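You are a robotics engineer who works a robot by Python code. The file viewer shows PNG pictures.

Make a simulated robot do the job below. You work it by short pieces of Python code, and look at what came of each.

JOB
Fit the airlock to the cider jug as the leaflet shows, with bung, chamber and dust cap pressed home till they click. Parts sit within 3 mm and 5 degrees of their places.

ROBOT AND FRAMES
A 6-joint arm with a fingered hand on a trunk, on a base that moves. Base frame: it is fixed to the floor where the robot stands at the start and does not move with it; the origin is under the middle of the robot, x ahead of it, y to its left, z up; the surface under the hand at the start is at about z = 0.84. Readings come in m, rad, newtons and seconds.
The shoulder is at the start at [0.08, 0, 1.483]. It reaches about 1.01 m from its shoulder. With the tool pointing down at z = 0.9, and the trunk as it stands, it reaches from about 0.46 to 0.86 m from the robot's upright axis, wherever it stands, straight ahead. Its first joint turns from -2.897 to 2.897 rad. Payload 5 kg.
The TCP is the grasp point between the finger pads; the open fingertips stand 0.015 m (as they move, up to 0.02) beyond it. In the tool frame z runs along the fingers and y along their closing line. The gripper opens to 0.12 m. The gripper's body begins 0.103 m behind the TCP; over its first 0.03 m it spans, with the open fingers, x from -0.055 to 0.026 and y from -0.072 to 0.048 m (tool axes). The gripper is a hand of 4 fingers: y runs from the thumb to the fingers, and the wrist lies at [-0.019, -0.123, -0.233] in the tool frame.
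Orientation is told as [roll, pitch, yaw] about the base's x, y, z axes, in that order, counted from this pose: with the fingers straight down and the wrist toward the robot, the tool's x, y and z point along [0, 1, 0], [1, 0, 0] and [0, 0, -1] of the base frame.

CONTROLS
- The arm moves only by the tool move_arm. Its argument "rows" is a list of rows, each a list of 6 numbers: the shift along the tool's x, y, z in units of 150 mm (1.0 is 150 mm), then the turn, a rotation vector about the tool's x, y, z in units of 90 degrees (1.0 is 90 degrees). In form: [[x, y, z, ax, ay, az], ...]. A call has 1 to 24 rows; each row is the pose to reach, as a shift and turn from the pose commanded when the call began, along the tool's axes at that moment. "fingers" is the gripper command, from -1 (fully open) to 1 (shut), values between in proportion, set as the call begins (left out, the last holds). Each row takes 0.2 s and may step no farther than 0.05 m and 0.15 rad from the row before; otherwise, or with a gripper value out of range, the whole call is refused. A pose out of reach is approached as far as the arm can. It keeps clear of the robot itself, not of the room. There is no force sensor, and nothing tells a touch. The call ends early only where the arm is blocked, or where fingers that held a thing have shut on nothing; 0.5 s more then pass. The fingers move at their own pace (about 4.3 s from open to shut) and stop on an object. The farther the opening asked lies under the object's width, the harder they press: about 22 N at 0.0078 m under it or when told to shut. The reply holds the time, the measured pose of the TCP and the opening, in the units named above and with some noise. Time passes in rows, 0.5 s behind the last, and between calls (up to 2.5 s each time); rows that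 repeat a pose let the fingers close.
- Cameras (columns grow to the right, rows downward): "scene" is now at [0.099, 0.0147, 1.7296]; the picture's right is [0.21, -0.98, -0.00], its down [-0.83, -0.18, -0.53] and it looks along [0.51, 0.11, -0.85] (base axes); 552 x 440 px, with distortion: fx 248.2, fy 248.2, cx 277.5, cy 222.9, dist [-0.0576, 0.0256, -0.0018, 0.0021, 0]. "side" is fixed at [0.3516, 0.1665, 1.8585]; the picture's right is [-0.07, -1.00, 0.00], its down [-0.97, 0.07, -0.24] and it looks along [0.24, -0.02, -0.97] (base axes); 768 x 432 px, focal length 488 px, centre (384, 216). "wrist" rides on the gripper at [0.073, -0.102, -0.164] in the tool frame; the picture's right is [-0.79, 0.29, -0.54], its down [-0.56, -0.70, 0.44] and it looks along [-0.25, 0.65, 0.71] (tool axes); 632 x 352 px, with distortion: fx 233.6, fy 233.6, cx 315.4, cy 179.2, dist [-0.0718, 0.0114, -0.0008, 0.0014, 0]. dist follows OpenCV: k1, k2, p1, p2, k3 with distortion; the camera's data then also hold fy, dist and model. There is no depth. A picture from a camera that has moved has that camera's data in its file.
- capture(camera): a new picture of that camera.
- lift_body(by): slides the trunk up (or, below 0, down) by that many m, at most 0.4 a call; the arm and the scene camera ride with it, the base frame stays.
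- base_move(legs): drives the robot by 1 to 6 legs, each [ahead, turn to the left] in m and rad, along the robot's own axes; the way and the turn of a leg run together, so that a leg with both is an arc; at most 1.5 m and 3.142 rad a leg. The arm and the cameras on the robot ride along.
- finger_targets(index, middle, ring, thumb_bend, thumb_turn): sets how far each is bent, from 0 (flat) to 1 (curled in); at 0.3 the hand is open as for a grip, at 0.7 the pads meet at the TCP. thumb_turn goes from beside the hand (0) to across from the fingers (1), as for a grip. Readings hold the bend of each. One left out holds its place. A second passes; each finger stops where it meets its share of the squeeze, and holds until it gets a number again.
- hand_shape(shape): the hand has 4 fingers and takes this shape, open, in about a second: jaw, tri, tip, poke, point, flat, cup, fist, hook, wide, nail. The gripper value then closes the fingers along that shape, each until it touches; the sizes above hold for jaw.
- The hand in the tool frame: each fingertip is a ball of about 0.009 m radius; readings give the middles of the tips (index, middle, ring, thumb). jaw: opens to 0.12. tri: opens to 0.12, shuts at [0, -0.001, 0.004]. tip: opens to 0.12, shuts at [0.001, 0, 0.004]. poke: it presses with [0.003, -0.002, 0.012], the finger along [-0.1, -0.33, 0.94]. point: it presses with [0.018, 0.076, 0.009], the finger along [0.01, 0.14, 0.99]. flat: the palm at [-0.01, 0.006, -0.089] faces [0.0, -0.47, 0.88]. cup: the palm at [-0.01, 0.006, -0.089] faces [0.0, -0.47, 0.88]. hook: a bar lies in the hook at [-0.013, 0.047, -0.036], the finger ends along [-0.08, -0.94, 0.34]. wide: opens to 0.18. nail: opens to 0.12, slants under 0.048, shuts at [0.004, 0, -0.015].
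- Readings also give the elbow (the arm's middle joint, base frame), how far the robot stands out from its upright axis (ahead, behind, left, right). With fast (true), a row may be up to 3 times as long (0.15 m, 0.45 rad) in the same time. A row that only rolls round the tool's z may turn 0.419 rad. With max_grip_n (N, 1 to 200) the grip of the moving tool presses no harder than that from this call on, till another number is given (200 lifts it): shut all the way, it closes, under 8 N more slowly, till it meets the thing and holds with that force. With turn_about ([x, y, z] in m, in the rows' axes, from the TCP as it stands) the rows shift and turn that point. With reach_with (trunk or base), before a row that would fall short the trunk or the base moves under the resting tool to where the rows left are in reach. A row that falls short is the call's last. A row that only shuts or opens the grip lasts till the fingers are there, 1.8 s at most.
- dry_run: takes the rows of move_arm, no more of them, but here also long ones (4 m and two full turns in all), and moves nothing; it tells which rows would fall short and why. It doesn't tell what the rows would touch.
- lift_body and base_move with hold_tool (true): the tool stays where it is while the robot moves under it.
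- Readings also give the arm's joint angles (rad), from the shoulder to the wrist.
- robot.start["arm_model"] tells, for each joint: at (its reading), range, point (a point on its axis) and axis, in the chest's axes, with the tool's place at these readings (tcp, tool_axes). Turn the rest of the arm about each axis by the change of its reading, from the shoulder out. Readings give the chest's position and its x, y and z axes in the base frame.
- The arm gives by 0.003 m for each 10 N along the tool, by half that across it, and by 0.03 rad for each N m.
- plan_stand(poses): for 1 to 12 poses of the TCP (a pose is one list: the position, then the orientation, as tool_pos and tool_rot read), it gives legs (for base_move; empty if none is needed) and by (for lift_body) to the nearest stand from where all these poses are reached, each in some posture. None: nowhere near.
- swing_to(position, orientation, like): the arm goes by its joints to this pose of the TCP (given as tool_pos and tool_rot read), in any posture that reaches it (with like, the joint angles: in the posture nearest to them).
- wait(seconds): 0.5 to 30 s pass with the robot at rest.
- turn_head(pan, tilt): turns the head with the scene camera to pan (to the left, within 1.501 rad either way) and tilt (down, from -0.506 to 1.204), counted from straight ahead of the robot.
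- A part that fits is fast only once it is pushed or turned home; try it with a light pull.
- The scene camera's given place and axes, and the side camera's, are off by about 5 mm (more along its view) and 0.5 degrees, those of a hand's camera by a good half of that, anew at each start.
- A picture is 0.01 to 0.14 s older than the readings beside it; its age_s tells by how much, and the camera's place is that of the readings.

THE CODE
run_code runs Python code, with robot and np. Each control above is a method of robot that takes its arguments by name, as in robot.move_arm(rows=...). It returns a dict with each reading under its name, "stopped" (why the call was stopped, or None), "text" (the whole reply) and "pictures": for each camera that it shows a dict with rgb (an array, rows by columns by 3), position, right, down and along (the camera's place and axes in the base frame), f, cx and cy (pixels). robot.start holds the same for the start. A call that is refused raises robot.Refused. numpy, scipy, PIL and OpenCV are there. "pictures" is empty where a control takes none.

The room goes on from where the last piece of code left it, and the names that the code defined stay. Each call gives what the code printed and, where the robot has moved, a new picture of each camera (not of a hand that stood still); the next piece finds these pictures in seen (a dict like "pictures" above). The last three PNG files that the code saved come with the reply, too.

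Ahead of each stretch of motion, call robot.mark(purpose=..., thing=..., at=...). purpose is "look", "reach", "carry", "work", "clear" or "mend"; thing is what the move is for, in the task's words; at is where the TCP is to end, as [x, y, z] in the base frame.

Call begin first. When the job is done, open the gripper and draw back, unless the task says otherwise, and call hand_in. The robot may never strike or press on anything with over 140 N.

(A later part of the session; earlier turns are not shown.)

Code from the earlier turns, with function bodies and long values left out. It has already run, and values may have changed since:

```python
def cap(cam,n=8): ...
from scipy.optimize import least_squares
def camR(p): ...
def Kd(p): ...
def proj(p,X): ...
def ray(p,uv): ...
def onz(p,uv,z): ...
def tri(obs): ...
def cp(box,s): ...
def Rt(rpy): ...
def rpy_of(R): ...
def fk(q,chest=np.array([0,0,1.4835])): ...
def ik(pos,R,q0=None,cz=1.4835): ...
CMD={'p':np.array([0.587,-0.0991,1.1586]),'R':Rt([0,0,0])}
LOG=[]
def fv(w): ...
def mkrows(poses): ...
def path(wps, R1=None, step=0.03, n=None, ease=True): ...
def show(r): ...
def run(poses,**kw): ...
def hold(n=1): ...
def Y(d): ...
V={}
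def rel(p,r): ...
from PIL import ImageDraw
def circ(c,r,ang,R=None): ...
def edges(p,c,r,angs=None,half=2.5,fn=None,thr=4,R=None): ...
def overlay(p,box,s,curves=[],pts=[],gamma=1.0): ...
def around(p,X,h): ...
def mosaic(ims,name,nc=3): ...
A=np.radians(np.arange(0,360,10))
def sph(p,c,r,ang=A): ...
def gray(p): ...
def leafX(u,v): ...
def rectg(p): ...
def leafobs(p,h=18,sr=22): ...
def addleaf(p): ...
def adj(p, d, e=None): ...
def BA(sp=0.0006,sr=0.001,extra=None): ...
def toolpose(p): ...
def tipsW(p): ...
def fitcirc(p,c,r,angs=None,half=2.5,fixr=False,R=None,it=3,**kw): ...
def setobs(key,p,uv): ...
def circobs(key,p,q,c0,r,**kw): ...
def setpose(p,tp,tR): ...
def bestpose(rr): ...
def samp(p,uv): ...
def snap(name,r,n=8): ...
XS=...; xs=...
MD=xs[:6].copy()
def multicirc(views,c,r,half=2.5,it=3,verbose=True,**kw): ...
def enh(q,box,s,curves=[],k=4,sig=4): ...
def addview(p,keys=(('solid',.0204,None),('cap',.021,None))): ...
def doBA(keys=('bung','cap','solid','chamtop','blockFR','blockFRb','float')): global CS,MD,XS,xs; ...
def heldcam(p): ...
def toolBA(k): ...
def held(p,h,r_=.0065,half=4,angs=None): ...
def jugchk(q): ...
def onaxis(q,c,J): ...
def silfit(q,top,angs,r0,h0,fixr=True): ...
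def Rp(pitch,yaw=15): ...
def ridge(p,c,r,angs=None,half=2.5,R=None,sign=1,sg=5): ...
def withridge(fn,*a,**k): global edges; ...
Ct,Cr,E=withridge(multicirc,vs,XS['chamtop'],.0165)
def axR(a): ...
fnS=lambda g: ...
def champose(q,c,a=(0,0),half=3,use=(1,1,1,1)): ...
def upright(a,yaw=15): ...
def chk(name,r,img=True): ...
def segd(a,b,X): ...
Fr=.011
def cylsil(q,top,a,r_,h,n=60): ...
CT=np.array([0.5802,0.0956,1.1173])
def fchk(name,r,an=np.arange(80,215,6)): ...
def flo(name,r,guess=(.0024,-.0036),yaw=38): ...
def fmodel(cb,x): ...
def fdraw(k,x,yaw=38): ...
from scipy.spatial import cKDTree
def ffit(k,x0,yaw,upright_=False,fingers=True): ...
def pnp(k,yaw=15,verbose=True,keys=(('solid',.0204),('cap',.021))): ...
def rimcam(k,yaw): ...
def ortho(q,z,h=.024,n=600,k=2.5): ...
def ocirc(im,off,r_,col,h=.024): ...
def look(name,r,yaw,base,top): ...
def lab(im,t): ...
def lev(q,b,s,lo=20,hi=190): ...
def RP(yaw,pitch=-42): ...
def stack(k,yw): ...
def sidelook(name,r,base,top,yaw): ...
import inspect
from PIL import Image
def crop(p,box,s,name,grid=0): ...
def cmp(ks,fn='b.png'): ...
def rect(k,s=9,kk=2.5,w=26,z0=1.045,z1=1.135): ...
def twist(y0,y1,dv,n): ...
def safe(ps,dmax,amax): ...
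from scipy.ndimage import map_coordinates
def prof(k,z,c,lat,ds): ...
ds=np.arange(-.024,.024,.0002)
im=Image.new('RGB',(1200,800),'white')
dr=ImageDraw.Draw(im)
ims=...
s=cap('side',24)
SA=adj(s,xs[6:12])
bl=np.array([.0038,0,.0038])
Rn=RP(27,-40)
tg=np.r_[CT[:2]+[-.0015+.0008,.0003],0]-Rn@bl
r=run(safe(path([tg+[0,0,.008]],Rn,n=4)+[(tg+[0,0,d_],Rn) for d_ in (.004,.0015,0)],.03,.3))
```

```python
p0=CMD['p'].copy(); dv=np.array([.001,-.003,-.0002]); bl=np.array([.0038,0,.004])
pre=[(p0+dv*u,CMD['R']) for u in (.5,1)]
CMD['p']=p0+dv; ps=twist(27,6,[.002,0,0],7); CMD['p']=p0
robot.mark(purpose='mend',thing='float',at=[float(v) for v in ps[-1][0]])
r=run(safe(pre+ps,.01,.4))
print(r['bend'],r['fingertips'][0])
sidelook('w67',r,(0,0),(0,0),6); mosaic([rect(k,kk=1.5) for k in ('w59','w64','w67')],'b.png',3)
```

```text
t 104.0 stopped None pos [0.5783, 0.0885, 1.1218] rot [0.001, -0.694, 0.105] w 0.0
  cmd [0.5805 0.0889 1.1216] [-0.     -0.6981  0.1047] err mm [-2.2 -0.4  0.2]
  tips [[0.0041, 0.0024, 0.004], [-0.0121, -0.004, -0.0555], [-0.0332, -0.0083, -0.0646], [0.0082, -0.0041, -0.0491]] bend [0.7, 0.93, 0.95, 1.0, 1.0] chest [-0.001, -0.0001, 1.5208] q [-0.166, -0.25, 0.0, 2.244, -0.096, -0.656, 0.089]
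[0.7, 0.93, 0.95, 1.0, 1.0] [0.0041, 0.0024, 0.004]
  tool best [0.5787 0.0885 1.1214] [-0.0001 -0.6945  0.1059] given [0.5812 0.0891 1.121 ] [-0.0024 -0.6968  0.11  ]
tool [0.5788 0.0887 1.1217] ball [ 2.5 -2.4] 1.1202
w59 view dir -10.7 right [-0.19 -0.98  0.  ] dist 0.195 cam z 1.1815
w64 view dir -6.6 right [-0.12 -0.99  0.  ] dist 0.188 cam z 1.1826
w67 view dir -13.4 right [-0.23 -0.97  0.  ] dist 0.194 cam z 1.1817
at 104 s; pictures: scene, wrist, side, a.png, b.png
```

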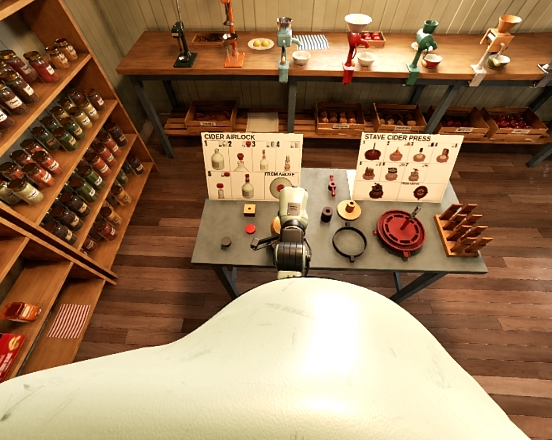

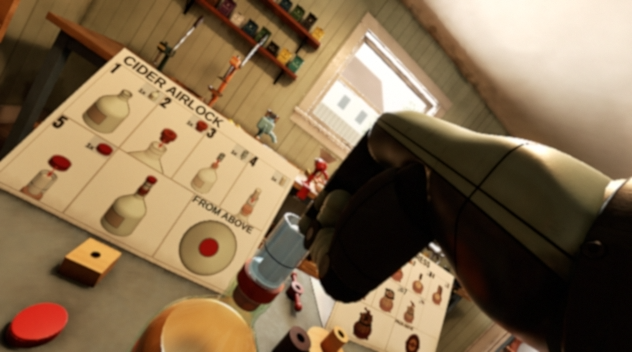

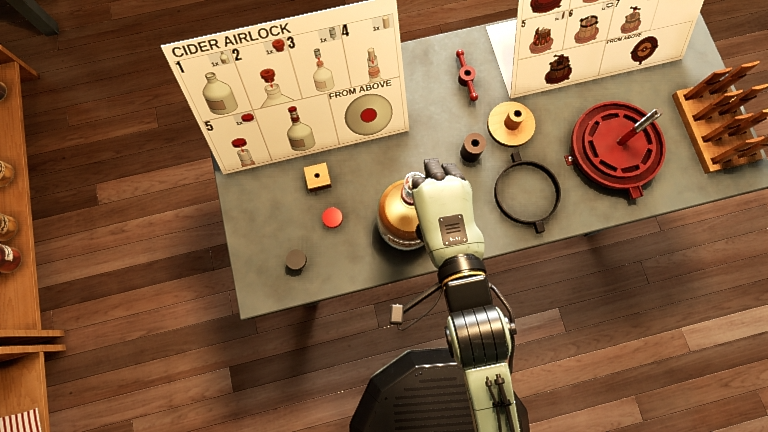

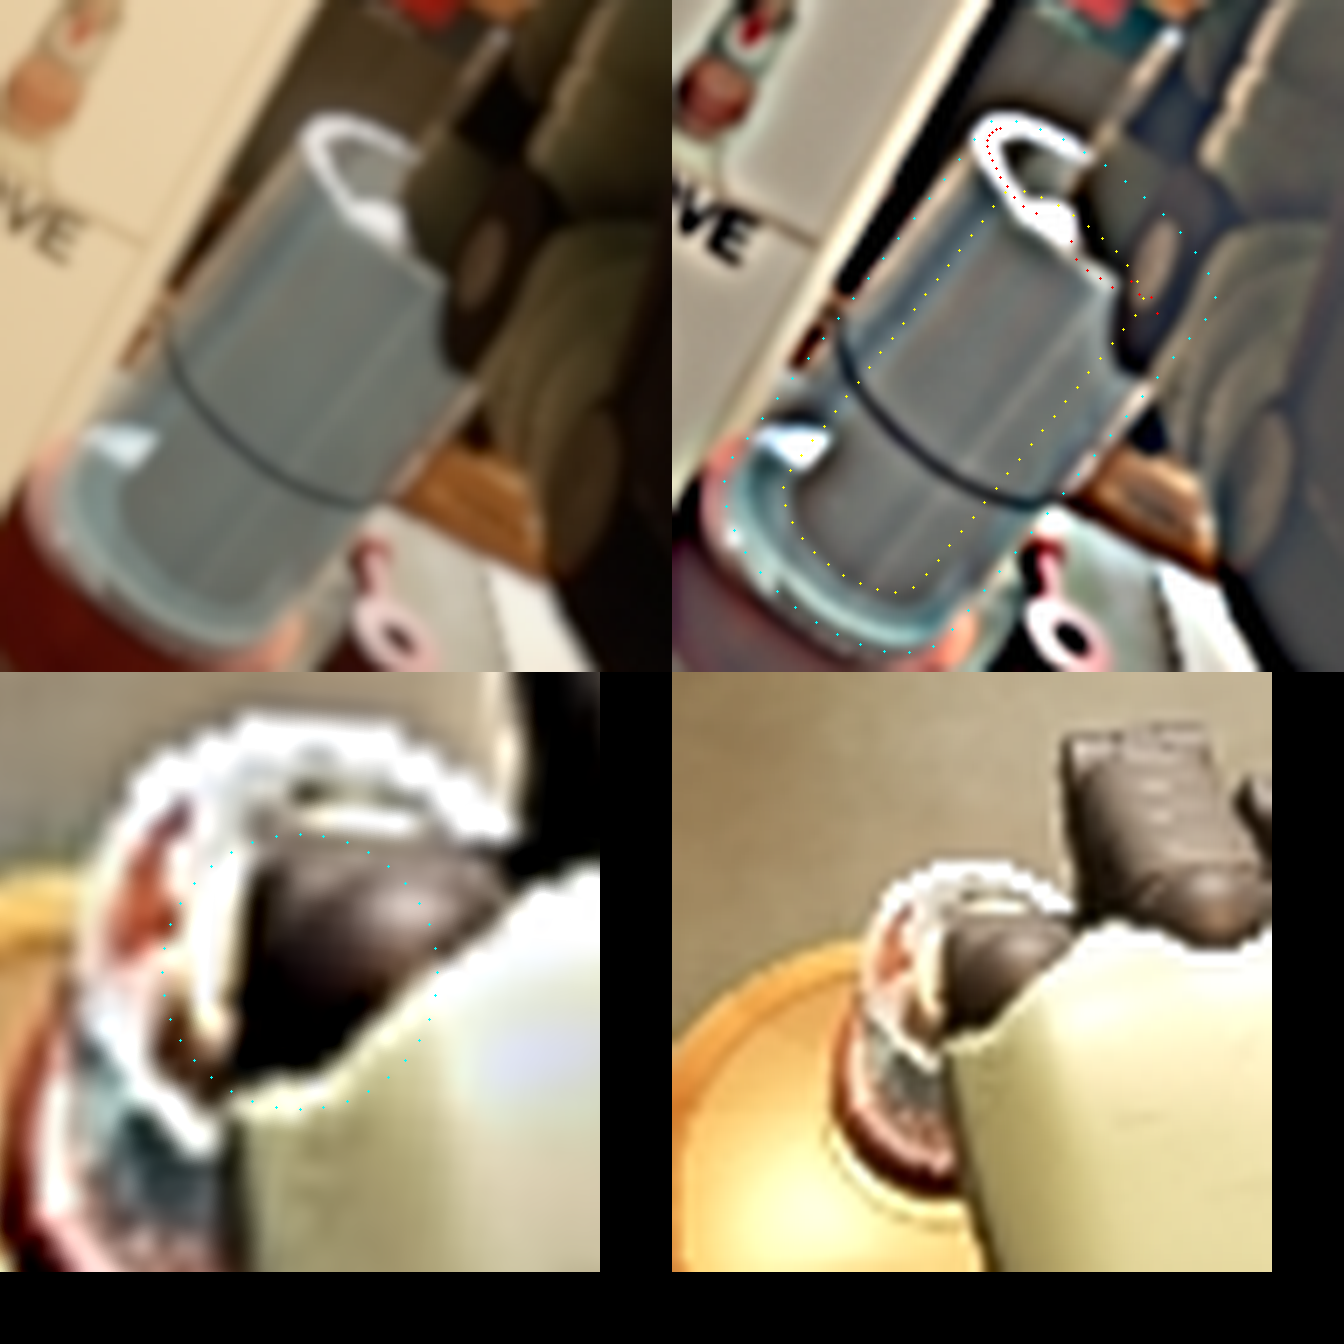

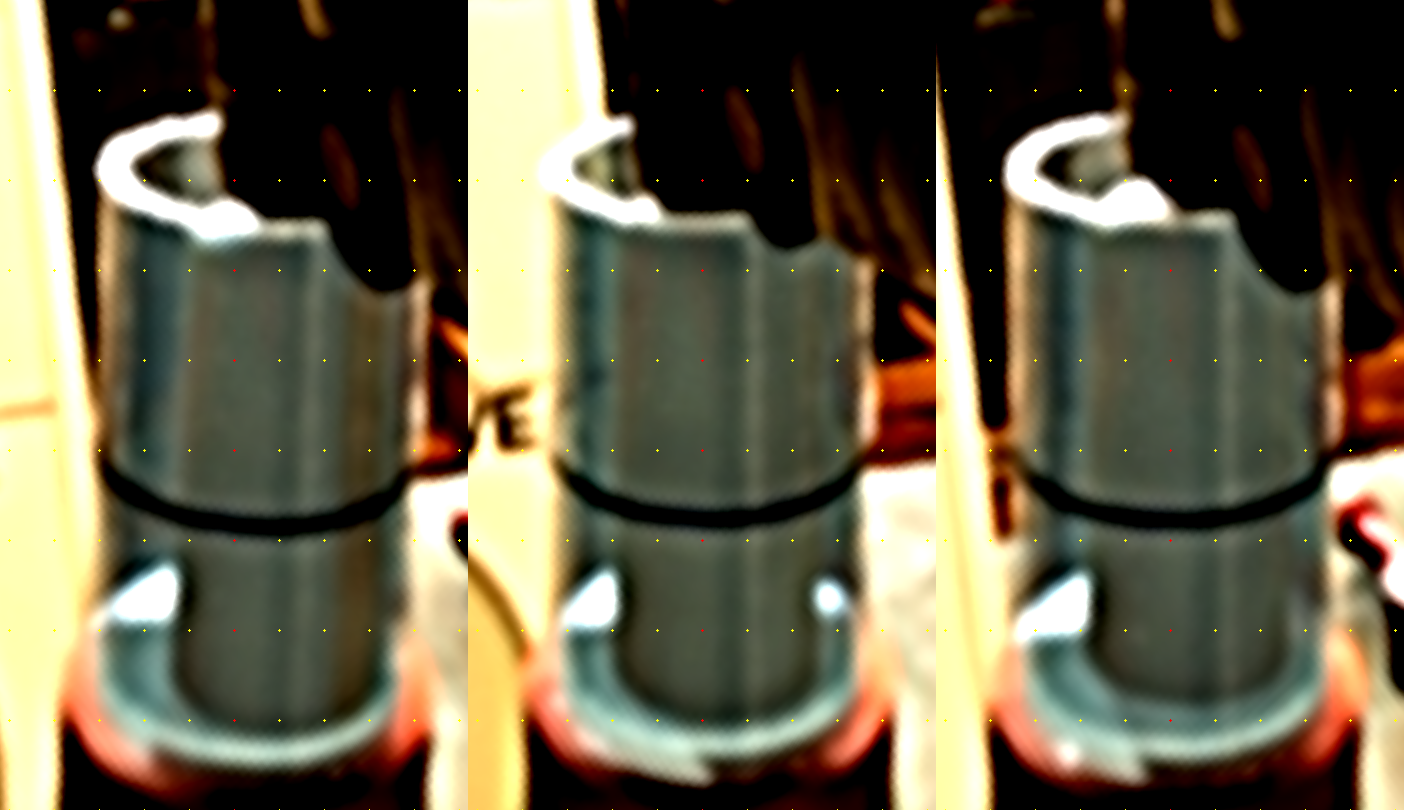

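```python
p0=CMD['p'].copy()
robot.mark(purpose='clear',thing='float',at=[float(v) for v in p0+[-.010,0,.026]])
r=run([(p0+np.array(d_),CMD['R']) for d_ in ([-.0005,.0003,.001],[-.001,.0005,.003],[-.002,.0005,.009],[-.005,0,.018],[-.010,0,.026])])
print(r['bend'],r['fingertips'][0])
sidelook('w68',r,(0,0),(0,0),6); mosaic([rect(k,kk=1.5) for k in ('w65','w67','w68')],'b.png',3)
```

```text
t 105.5 stopped None pos [0.5706, 0.0892, 1.1466] rot [-0.001, -0.695, 0.108] w 0.0
  cmd [0.5705 0.0889 1.1476] [-0.     -0.6981  0.1047] err mm [ 0.1  0.3 -1. ]
  tips [[0.0041, 0.0004, 0.0038], [-0.0121, -0.004, -0.0555], [-0.0332, -0.0083, -0.0646], [0.0082, -0.0041, -0.0491]] bend [0.71, 0.93, 0.95, 1.0, 1.0] chest [-0.0008, 0.0, 1.5208] q [-0.173, -0.25, 0.0, 2.325, -0.096, -0.738, 0.086]
[0.71, 0.93, 0.95, 1.0, 1.0] [0.0041, 0.0004, 0.0038]
  tool best [0.5699 0.0891 1.1467] [-0.0007 -0.6945  0.1075] given [0.5719 0.0898 1.1459] [-0.0037 -0.6957  0.1125]
tool [0.57   0.0887 1.1477] ball [-7.9 -2.5] 1.145
w65 view dir -6.6 right [-0.11 -0.99  0.  ] dist 0.192 cam z 1.2047
w67 view dir -13.4 right [-0.23 -0.97  0.  ] dist 0.194 cam z 1.1817
w68 view dir -12.9 right [-0.22 -0.97  0.  ] dist 0.203 cam z 1.207
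at 105 s; pictures: scene, wrist, side, a.png, b.png
```

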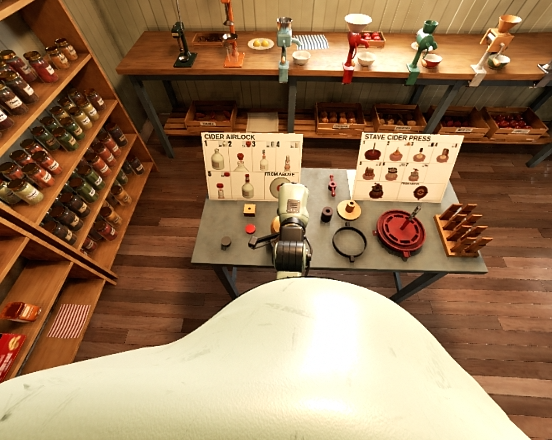

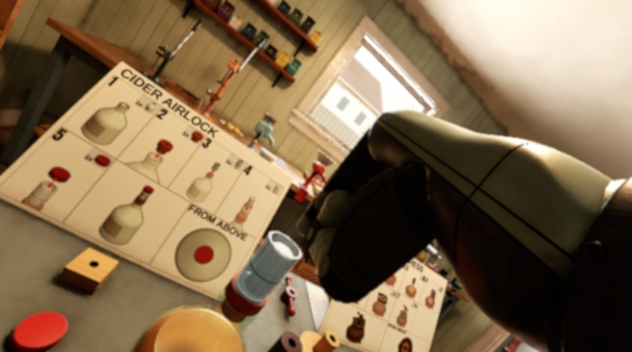

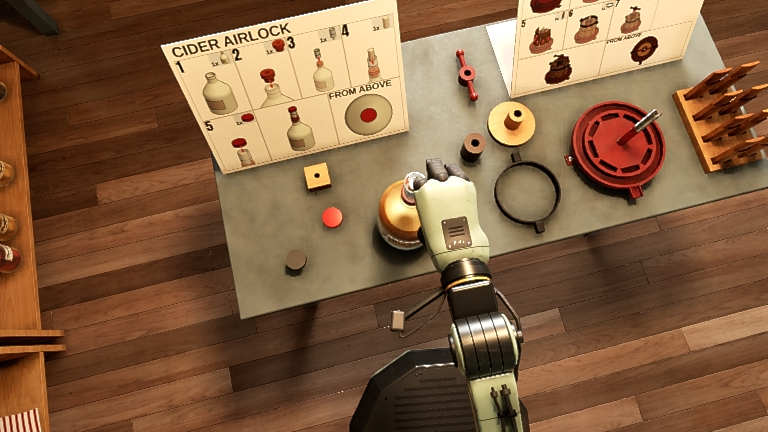

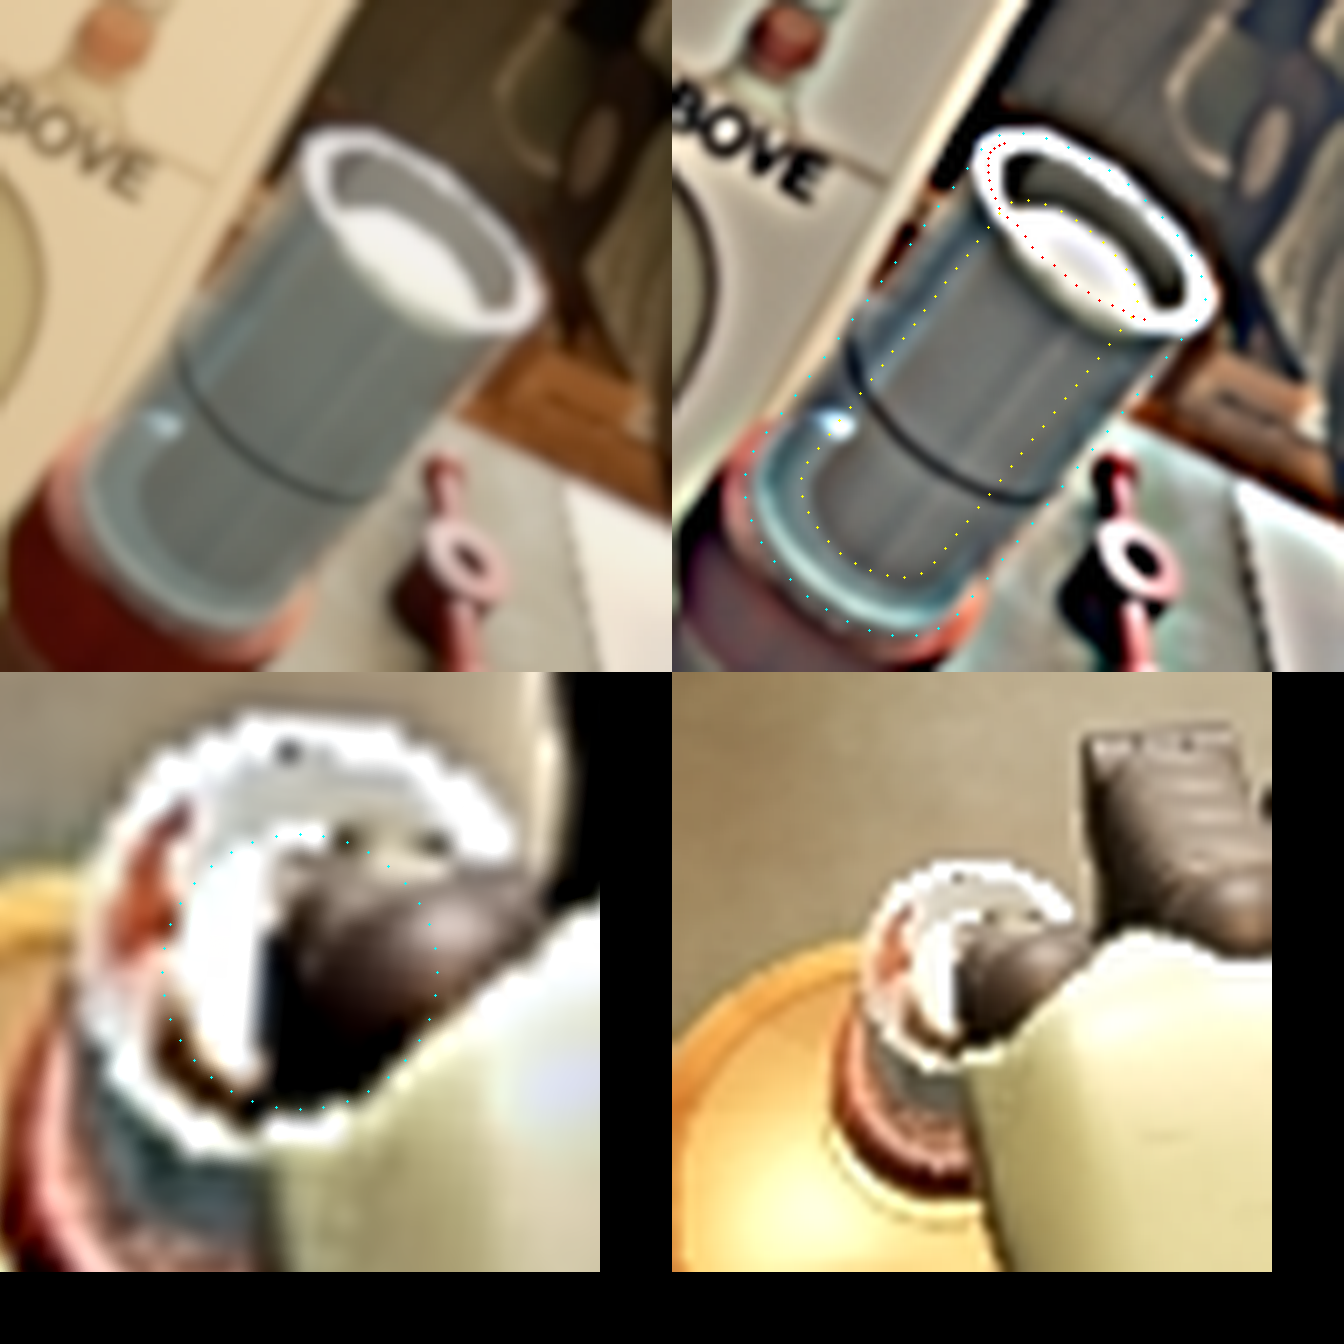

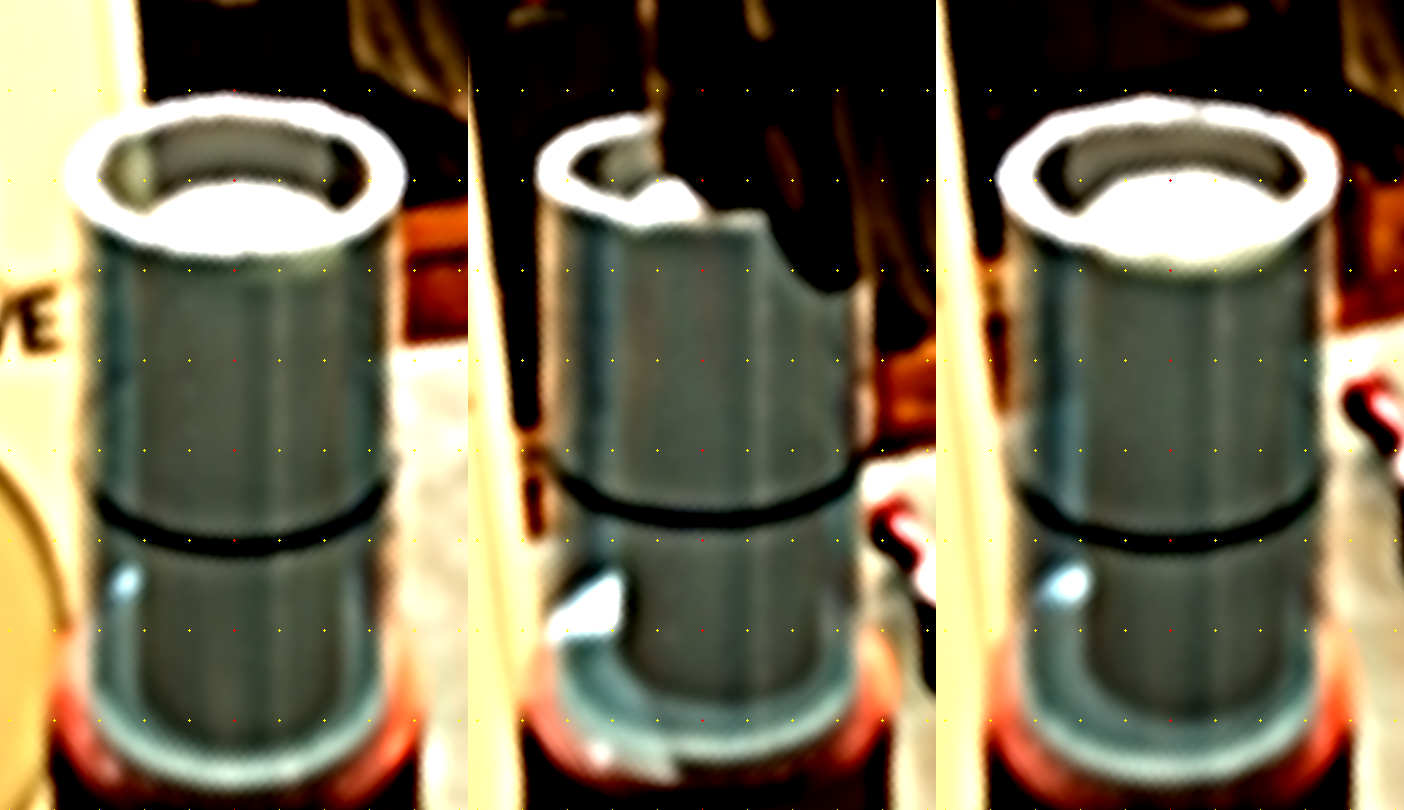

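```python
def align2(k,an):
    q=adj(V[k],MD)
    for it in range(3):
        e=ridge(q,CT,Cr,an,3 if it==0 else 2); cv=proj(q,circ(CT,Cr,np.radians(np.arange(0,360,.25)))); tr=cKDTree(cv)
        sh=least_squares(lambda x:tr.query(e-x)[0],[.01,.01],loss='cauchy',f_scale=.3,jac='3-point').x
        dist=(CT-q['position'])@q['along']; q=adj(q,np.r_[-sh*dist/q['f'],0,0,0,0])
    V[k]['q2']=q; return q
snap('w68',r,40); q=align2('w68',np.arange(-130,110,6))
im=Image.new('RGB',(1200,800),'white'); dr=ImageDraw.Draw(im)
for x_ in range(-24,25,2):
    dr.line([((x_+24)*25,0),((x_+24)*25,800)],fill=(220,220,220)); dr.text(((x_+24)*25,2),str(x_),fill='black')
for k,lat,col in (('w55',.0031,'red'),('w65',.0003,'blue'),('w68',.0018,'green')):
    t_=prof(k,1.111,None,lat,ds); f_=prof(k,1.0635,None,lat,ds)
    dr.line([((d_*1000+24)*25,400-(v-100)*2.5) for d_,v in zip(ds,t_)],fill=col,width=2)
    dr.line([((d_*1000+24)*25,790-(v-70)*5) for d_,v in zip(ds,f_)],fill=col,width=2)
im.save('c.png')
c2,rr,e2,m2=fitcirc(q,np.r_[CT[:2]+[0,-.0018],1.0635],.011,angs=np.arange(80,260,5),half=1.5,fn=lambda g:g.sum(-1),thr=.3)
print('foot',(c2-CT)[:2]*1000,rr,m2)
c3,rr3,e3,m3=withridge(fitcirc,q,np.r_[CT[:2],1.0635],.0164,angs=np.arange(85,255,5),half=1.5)
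print('ring',(c3-CT)[:2]*1000,rr3,m3,'float - ring',(c2-c3)[:2]*1000)
g=(c2-CT)[:2]
s=cap('side',24); SA=adj(s,xs[6:12])
mosaic([ocirc(ortho(q,1.1112,k=1),g,Fr,'cyan'),ocirc(ocirc(ortho(q,1.0635,k=4),g,rr,'cyan'),(c3-CT)[:2],rr3,'yellow'),ocirc(ortho(SA,1.111,k=.8),g,Fr,'cyan'),ocirc(ortho(q,CT[2],k=.8),(0,0),Cr,'red')],'a.png',2)
```

```text
tool best [0.5699 0.0891 1.1467] [-0.0007 -0.6945  0.1075] given [0.5719 0.0898 1.1459] [-0.0037 -0.6957  0.1125]
foot [ 0.8963 -2.0469] 0.011408672721066538 0.022152810820583527
ring [ 0.8451 -0.1977] 0.017018671846110552 0.08738783472802408 float - ring [ 0.0513 -1.8492]
at 105 s; pictures: c.png, a.png
```

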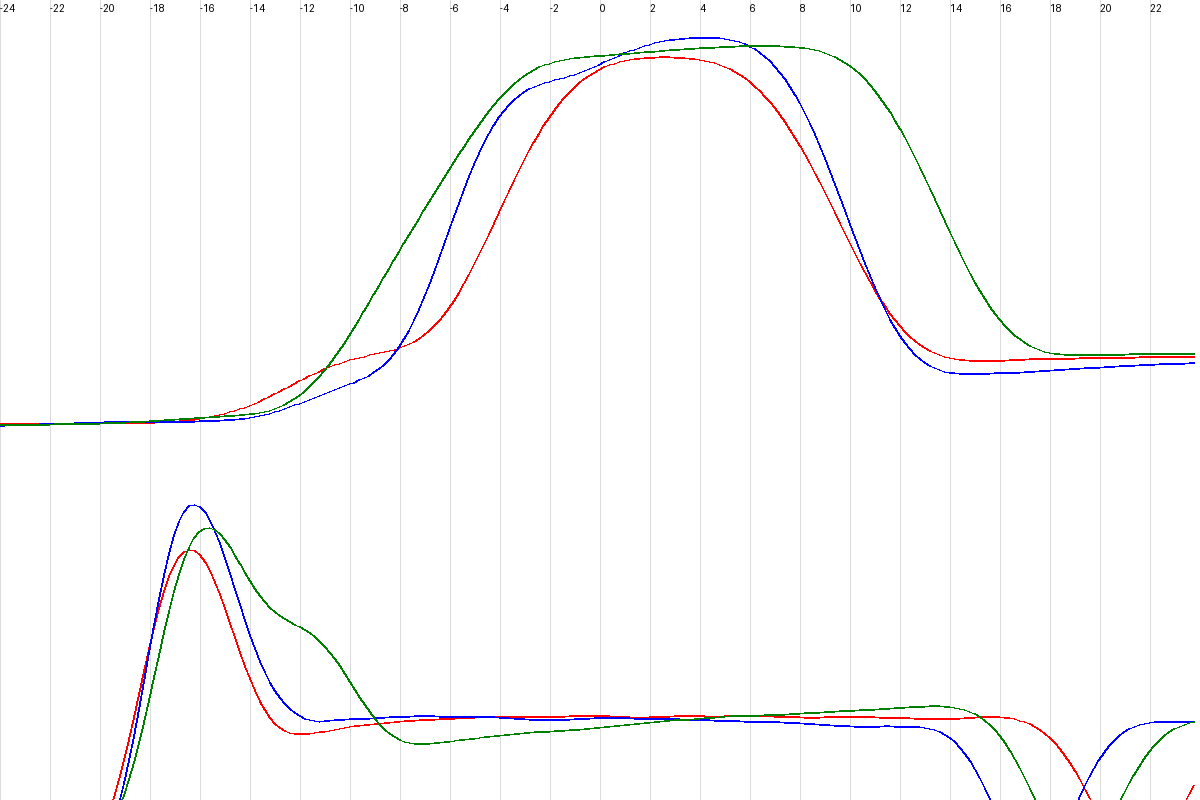

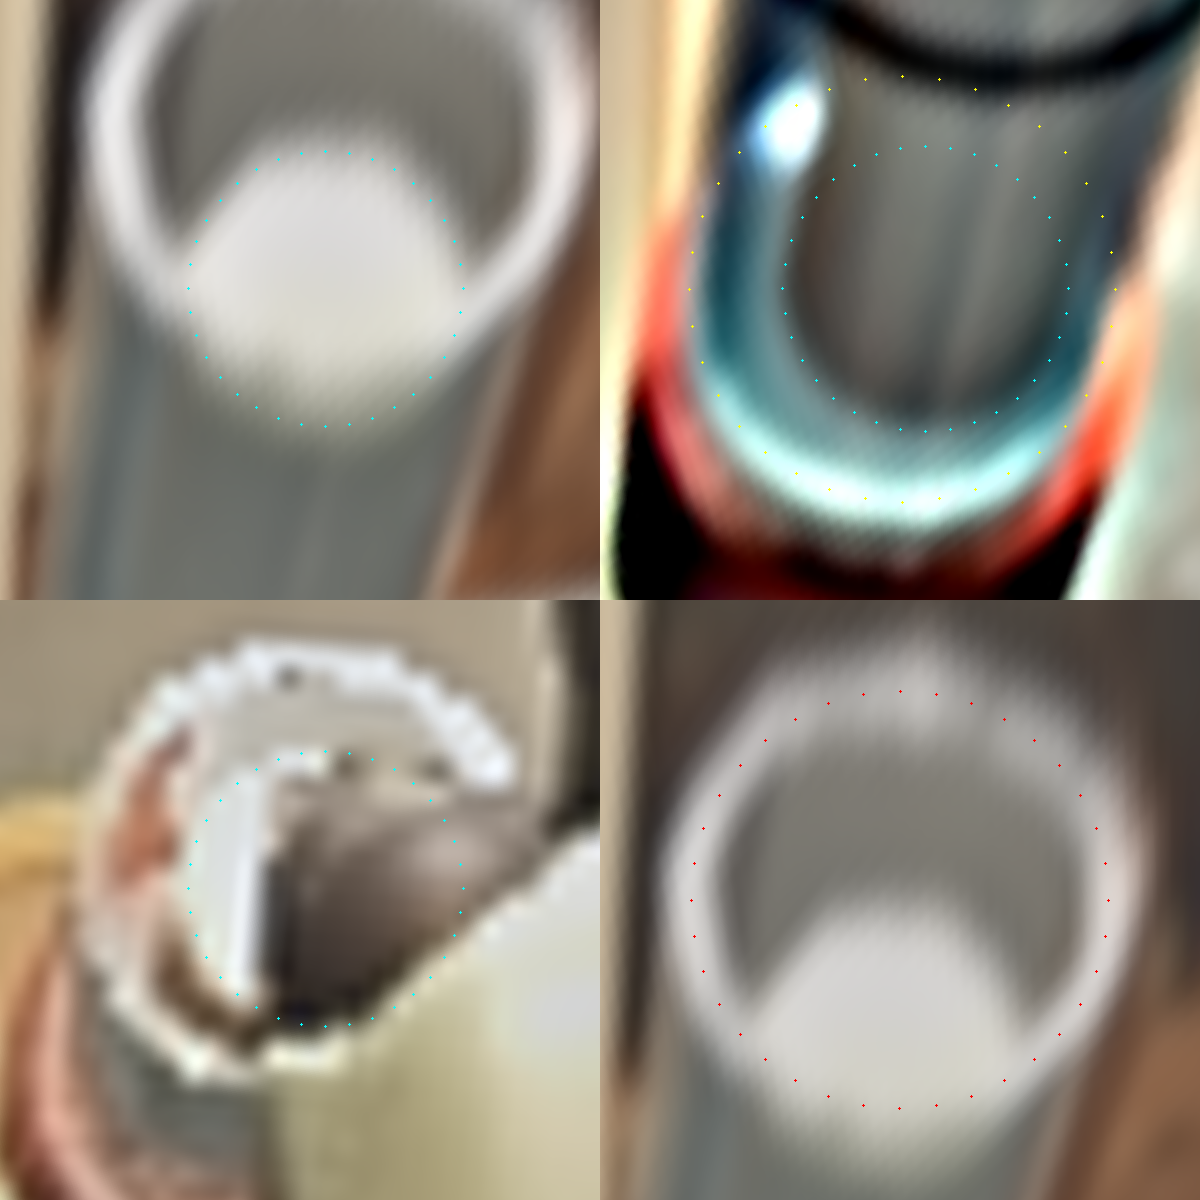

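```python
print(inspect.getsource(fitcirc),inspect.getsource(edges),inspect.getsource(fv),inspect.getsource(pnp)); print(XS)
c_s,r_s,e_s,m_s=fitcirc(SA,np.array([.5978,.2530,.8553]),.021,half=3); print('cap side',c_s,r_s,m_s)
q=adj(V['w68'],MD)
for z in (.87,.88): print(z,onz(SA,np.array([[609,333],[652,325],[661,367],[616,377]])/2,z))
print('block top corner',tri([(SA,np.array([616,377])/2),(q,np.array([64,268.]))]) if False else '')
mosaic([overlay(SA,around(SA,np.array([.64,.265,.86]),45),7,[circ(c_s,r_s,A)]),overlay(q,(0,240,130,352),6,[circ(np.array([.5978,.2530,.8553]),.021,A),circ(np.array([.5978,.2530,.8425]),.021,A),onz(SA,np.array([[609,333],[652,325],[661,367],[616,377]])/2,.877)])],'a.png',2)
ps=path([[.575,.13,1.165],[.597,.25,1.10],[.597,.252,.857]],Y(15),n=20)
print(robot.dry_run(rows=mkrows(ps))['text'])
for l in LOG:
    x=l[1]; print(x['clock'],np.round(l[0]['p'],4),x['tool_pos'],x['tool_rot'],x['gripper_width'],x.get('shape'),x['chest position'][2])
```

```text
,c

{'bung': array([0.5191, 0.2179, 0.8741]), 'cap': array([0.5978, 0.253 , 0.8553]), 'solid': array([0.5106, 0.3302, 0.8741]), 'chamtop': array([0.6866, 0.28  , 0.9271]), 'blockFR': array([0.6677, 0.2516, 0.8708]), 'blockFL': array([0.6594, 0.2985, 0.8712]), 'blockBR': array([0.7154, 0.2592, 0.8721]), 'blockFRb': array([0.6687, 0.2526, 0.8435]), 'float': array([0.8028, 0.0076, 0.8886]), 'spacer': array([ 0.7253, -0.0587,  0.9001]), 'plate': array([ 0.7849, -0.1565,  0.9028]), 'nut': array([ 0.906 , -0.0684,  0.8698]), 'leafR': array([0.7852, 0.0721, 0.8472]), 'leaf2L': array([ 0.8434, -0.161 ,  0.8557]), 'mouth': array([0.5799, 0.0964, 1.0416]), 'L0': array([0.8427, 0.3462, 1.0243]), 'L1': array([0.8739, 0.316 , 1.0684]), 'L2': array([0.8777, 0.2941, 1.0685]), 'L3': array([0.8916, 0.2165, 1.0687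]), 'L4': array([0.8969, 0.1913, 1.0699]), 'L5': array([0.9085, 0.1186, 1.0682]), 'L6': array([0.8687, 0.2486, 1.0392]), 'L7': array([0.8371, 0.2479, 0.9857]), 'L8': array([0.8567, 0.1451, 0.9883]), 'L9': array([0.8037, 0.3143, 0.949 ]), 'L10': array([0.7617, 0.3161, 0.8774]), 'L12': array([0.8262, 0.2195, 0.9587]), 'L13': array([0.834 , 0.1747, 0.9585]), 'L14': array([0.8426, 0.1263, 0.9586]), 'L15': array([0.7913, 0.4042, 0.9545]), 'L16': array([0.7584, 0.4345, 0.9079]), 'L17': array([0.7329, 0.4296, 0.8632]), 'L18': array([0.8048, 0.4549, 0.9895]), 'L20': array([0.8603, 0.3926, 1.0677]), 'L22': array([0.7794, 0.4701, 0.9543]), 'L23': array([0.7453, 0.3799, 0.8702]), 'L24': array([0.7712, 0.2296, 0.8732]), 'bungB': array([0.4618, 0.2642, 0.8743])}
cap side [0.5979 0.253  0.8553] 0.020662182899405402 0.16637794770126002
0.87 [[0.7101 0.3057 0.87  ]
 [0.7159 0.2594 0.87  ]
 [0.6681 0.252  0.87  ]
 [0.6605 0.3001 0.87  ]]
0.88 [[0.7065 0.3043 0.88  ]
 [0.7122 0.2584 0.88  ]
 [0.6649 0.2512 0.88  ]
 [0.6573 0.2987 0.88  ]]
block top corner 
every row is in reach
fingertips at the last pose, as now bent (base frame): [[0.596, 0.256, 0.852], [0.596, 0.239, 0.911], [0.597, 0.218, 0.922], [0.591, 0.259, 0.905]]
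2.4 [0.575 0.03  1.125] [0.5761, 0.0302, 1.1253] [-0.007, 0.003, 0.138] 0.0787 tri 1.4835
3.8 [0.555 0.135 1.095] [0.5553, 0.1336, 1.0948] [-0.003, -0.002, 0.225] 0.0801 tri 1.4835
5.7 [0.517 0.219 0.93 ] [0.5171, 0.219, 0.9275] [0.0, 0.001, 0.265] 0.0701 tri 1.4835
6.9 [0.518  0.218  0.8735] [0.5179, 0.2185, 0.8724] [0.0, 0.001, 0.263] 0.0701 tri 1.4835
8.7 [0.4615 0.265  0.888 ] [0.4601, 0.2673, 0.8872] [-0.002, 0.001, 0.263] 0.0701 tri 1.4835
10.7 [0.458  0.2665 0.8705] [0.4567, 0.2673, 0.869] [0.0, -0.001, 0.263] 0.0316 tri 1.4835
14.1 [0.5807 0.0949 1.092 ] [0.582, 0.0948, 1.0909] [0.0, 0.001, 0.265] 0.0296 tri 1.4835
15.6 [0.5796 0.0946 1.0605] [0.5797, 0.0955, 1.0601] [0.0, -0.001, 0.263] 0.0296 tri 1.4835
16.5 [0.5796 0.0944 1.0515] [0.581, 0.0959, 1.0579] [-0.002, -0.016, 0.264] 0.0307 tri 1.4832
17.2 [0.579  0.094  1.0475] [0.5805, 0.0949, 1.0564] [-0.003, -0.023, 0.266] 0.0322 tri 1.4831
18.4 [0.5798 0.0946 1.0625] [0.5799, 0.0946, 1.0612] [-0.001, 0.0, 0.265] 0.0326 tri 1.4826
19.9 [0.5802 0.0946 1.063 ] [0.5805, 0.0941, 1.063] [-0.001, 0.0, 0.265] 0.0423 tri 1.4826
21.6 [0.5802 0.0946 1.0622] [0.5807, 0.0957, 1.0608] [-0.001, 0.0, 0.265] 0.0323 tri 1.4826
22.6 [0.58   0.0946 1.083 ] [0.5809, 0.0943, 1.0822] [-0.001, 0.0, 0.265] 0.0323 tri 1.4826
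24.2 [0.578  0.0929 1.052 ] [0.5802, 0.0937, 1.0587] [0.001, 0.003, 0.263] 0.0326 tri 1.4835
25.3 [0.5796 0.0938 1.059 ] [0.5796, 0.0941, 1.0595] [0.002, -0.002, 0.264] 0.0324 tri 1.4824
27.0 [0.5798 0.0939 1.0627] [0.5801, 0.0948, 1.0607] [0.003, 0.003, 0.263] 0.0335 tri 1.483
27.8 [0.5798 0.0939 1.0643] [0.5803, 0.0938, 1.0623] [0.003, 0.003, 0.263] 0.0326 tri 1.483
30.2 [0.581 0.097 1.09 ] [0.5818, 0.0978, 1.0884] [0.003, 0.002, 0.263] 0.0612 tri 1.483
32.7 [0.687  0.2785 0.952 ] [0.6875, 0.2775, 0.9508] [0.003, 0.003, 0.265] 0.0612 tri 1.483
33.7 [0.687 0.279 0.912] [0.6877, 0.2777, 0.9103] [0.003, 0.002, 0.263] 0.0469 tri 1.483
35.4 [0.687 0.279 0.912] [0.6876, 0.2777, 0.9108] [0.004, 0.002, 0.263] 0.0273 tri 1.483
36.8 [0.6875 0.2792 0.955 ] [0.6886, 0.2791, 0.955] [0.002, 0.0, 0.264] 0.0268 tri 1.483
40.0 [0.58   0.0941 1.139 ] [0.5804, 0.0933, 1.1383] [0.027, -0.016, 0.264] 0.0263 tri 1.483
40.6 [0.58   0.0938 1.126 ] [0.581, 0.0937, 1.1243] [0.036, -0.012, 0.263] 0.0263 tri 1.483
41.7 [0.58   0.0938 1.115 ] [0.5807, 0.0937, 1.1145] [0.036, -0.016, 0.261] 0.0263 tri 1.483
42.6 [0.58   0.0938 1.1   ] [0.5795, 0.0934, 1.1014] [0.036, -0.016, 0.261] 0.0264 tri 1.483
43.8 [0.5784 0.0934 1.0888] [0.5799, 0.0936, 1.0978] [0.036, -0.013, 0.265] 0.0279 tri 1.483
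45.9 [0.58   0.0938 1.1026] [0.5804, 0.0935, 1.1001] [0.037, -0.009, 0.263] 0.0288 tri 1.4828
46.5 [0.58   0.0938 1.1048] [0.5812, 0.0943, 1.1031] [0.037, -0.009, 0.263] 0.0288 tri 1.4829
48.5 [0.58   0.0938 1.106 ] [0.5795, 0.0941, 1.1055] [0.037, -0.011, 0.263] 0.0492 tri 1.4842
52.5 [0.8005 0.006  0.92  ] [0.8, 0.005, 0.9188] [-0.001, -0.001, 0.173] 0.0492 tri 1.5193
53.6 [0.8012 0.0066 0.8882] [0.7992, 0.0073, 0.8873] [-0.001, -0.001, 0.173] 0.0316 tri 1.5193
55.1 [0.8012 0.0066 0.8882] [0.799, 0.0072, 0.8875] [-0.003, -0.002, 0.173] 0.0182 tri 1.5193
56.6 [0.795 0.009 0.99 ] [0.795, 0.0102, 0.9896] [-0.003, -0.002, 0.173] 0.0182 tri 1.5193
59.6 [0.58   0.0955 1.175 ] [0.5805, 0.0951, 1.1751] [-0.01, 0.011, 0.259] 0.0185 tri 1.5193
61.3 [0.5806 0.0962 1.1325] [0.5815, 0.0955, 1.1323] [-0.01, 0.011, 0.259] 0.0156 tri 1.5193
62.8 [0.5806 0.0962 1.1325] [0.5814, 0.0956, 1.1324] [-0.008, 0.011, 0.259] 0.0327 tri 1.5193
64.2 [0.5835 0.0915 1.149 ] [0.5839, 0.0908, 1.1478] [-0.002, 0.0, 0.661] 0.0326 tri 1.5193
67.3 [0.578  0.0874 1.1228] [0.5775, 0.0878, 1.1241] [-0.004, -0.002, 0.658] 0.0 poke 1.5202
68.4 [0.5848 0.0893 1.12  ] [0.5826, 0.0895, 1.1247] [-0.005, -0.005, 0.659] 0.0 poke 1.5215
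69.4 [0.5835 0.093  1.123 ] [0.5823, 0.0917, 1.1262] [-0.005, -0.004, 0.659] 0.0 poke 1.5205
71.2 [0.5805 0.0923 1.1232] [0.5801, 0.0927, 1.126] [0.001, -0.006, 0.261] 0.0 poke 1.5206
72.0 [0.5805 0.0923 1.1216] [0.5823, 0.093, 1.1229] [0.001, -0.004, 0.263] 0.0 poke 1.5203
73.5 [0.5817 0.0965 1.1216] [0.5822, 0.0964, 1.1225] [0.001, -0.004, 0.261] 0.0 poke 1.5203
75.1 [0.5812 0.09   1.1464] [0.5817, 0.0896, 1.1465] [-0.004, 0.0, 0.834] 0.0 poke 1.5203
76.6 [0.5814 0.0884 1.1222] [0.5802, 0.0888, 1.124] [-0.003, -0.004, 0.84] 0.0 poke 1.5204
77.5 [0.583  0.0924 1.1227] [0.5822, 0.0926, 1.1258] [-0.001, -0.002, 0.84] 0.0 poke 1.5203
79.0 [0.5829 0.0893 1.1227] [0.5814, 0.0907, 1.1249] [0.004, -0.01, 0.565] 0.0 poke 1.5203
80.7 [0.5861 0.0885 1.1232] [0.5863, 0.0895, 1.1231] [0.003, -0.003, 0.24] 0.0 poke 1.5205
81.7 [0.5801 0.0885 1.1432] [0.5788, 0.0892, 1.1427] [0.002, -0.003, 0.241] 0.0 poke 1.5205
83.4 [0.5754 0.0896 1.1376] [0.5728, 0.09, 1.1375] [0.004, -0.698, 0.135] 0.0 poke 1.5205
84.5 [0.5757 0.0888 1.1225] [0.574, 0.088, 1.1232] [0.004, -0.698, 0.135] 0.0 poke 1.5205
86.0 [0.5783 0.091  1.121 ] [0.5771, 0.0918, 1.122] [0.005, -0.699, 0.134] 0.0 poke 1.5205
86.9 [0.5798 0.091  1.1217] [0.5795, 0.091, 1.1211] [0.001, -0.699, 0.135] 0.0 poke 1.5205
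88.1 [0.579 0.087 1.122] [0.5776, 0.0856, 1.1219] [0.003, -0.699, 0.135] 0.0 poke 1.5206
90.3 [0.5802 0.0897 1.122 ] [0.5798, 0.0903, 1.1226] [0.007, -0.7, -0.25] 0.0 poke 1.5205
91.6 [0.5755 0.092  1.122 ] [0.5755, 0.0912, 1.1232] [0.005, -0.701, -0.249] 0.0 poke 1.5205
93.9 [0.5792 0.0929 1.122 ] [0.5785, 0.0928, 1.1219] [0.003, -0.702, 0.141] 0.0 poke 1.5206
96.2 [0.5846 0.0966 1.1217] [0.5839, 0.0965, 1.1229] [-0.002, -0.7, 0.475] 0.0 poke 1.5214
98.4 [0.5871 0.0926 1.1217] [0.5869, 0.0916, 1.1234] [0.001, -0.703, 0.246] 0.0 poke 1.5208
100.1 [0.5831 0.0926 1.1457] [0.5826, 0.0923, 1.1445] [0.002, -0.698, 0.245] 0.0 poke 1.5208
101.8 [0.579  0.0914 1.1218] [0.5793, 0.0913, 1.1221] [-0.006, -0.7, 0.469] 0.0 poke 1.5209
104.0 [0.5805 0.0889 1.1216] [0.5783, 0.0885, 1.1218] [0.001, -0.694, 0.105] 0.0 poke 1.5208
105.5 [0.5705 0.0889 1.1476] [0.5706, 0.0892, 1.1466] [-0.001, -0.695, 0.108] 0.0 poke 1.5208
at 105 s; pictures: scene, wrist, side, a.png
```

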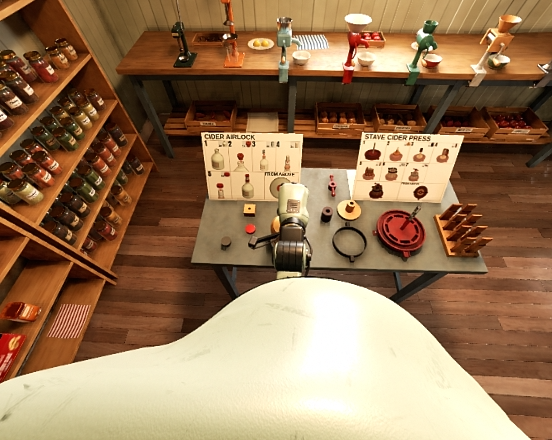

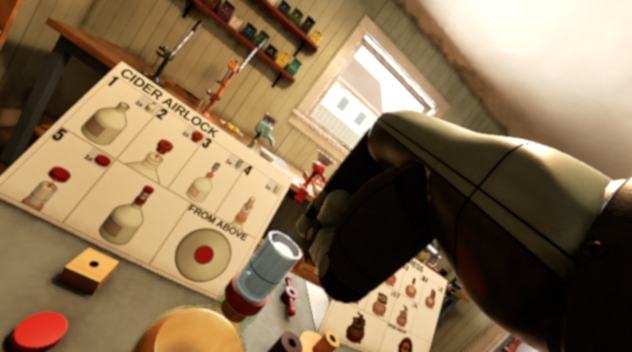

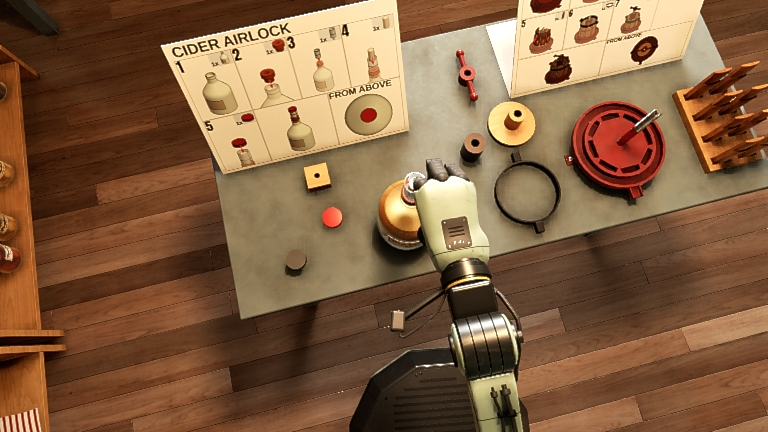

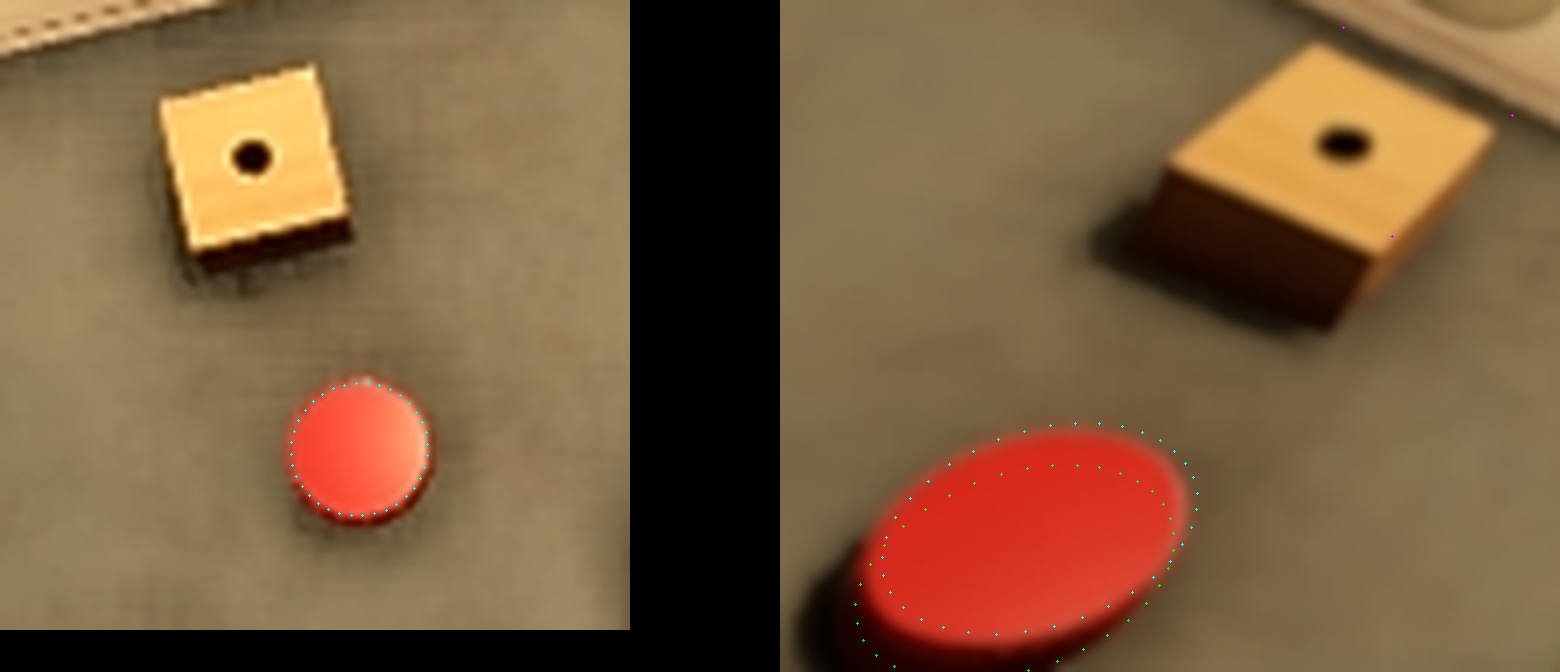

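```python
robot.mark(purpose='reach',thing='dust cap',at=[0.598,0.2525,0.857])
r=run(safe(path([[.573,.135,1.17],[.595,.25,1.15],[.597,.252,1.05]],Y(15),n=11),.25,.8))
r=robot.hand_shape(shape='tri'); print(r['stopped'],r['gripper_width'],r['fingertips'])
r=run(safe(path([[.598,.2525,.90]],n=10),.2,.1),fingers=fv(.058))
p=snap('w69',r,12); q=adj(p,MD)
s=cap('side',24); SA=adj(s,xs[6:12]); V['w69']['side']=SA
c_w,r_w,e_w,m_w=fitcirc(q,np.array([.5978,.2530,.8553]),.021,half=4); print('cap wrist',c_w,r_w,m_w)
mosaic([overlay(q,around(q,c_w,45),7,[circ(c_w,r_w,A),circ(c_w-[0,0,.013],r_w,A)],[e_w]),ocirc(ortho(SA,1.111,k=.8),(.0005,-.002),Fr,'cyan'),ortho(SA,1.111,k=1.5),ocirc(ortho(SA,CT[2],k=.8),(0,0),Cr,'red')],'a.png',2)
```

```text
t 108.2 stopped None pos [0.5962, 0.2524, 1.0495] rot [-0.004, 0.0, 0.264] w 0.0
  cmd [0.597 0.252 1.05 ] [0.     0.     0.2618] err mm [-0.8  0.4 -0.5]
  tips [[0.0035, -0.0001, 0.0028], [-0.0121, -0.004, -0.0555], [-0.0332, -0.0083, -0.0646], [0.0082, -0.0041, -0.0491]] bend [0.71, 0.93, 0.95, 1.0, 1.0] chest [-0.0007, -0.0001, 1.5208] q [-0.464, 0.258, 0.0, 1.869, -0.124, -1.494, 0.169]
None 0.1094 [[0.0104, 0.0644, 0.0058], [-0.0118, 0.0609, 0.0042], [-0.0332, -0.0083, -0.0646], [0.0, -0.0652, 0.0036]]
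t 111.6 stopped None pos [0.5968, 0.2528, 0.8987] rot [-0.004, 0.0, 0.264] w 0.0583
  cmd [0.598  0.2525 0.9   ] [0.     0.     0.2618] err mm [-1.2  0.3 -1.3]
  tips [[0.0113, 0.0364, 0.0056], [-0.0123, 0.0378, 0.005], [-0.0332, -0.0083, -0.0646], [0.0006, -0.039, 0.0039]] bend [0.51, 0.51, 0.95, 0.5, 1.0] chest [-0.0007, 0.0, 1.5208] q [-0.464, 0.175, 0.0, 1.527, -0.14, -1.072, 0.229]
  tool best [0.5968 0.2524 0.8992] [-0.0031  0.0007  0.2626] given [0.5976 0.2512 0.8974] [-0.0025  0.0019  0.2634]
cap wrist [0.5977 0.2529 0.8553] 0.020732494385747154 0.1256480170360938
at 112 s; pictures: scene, wrist, side, a.png
```

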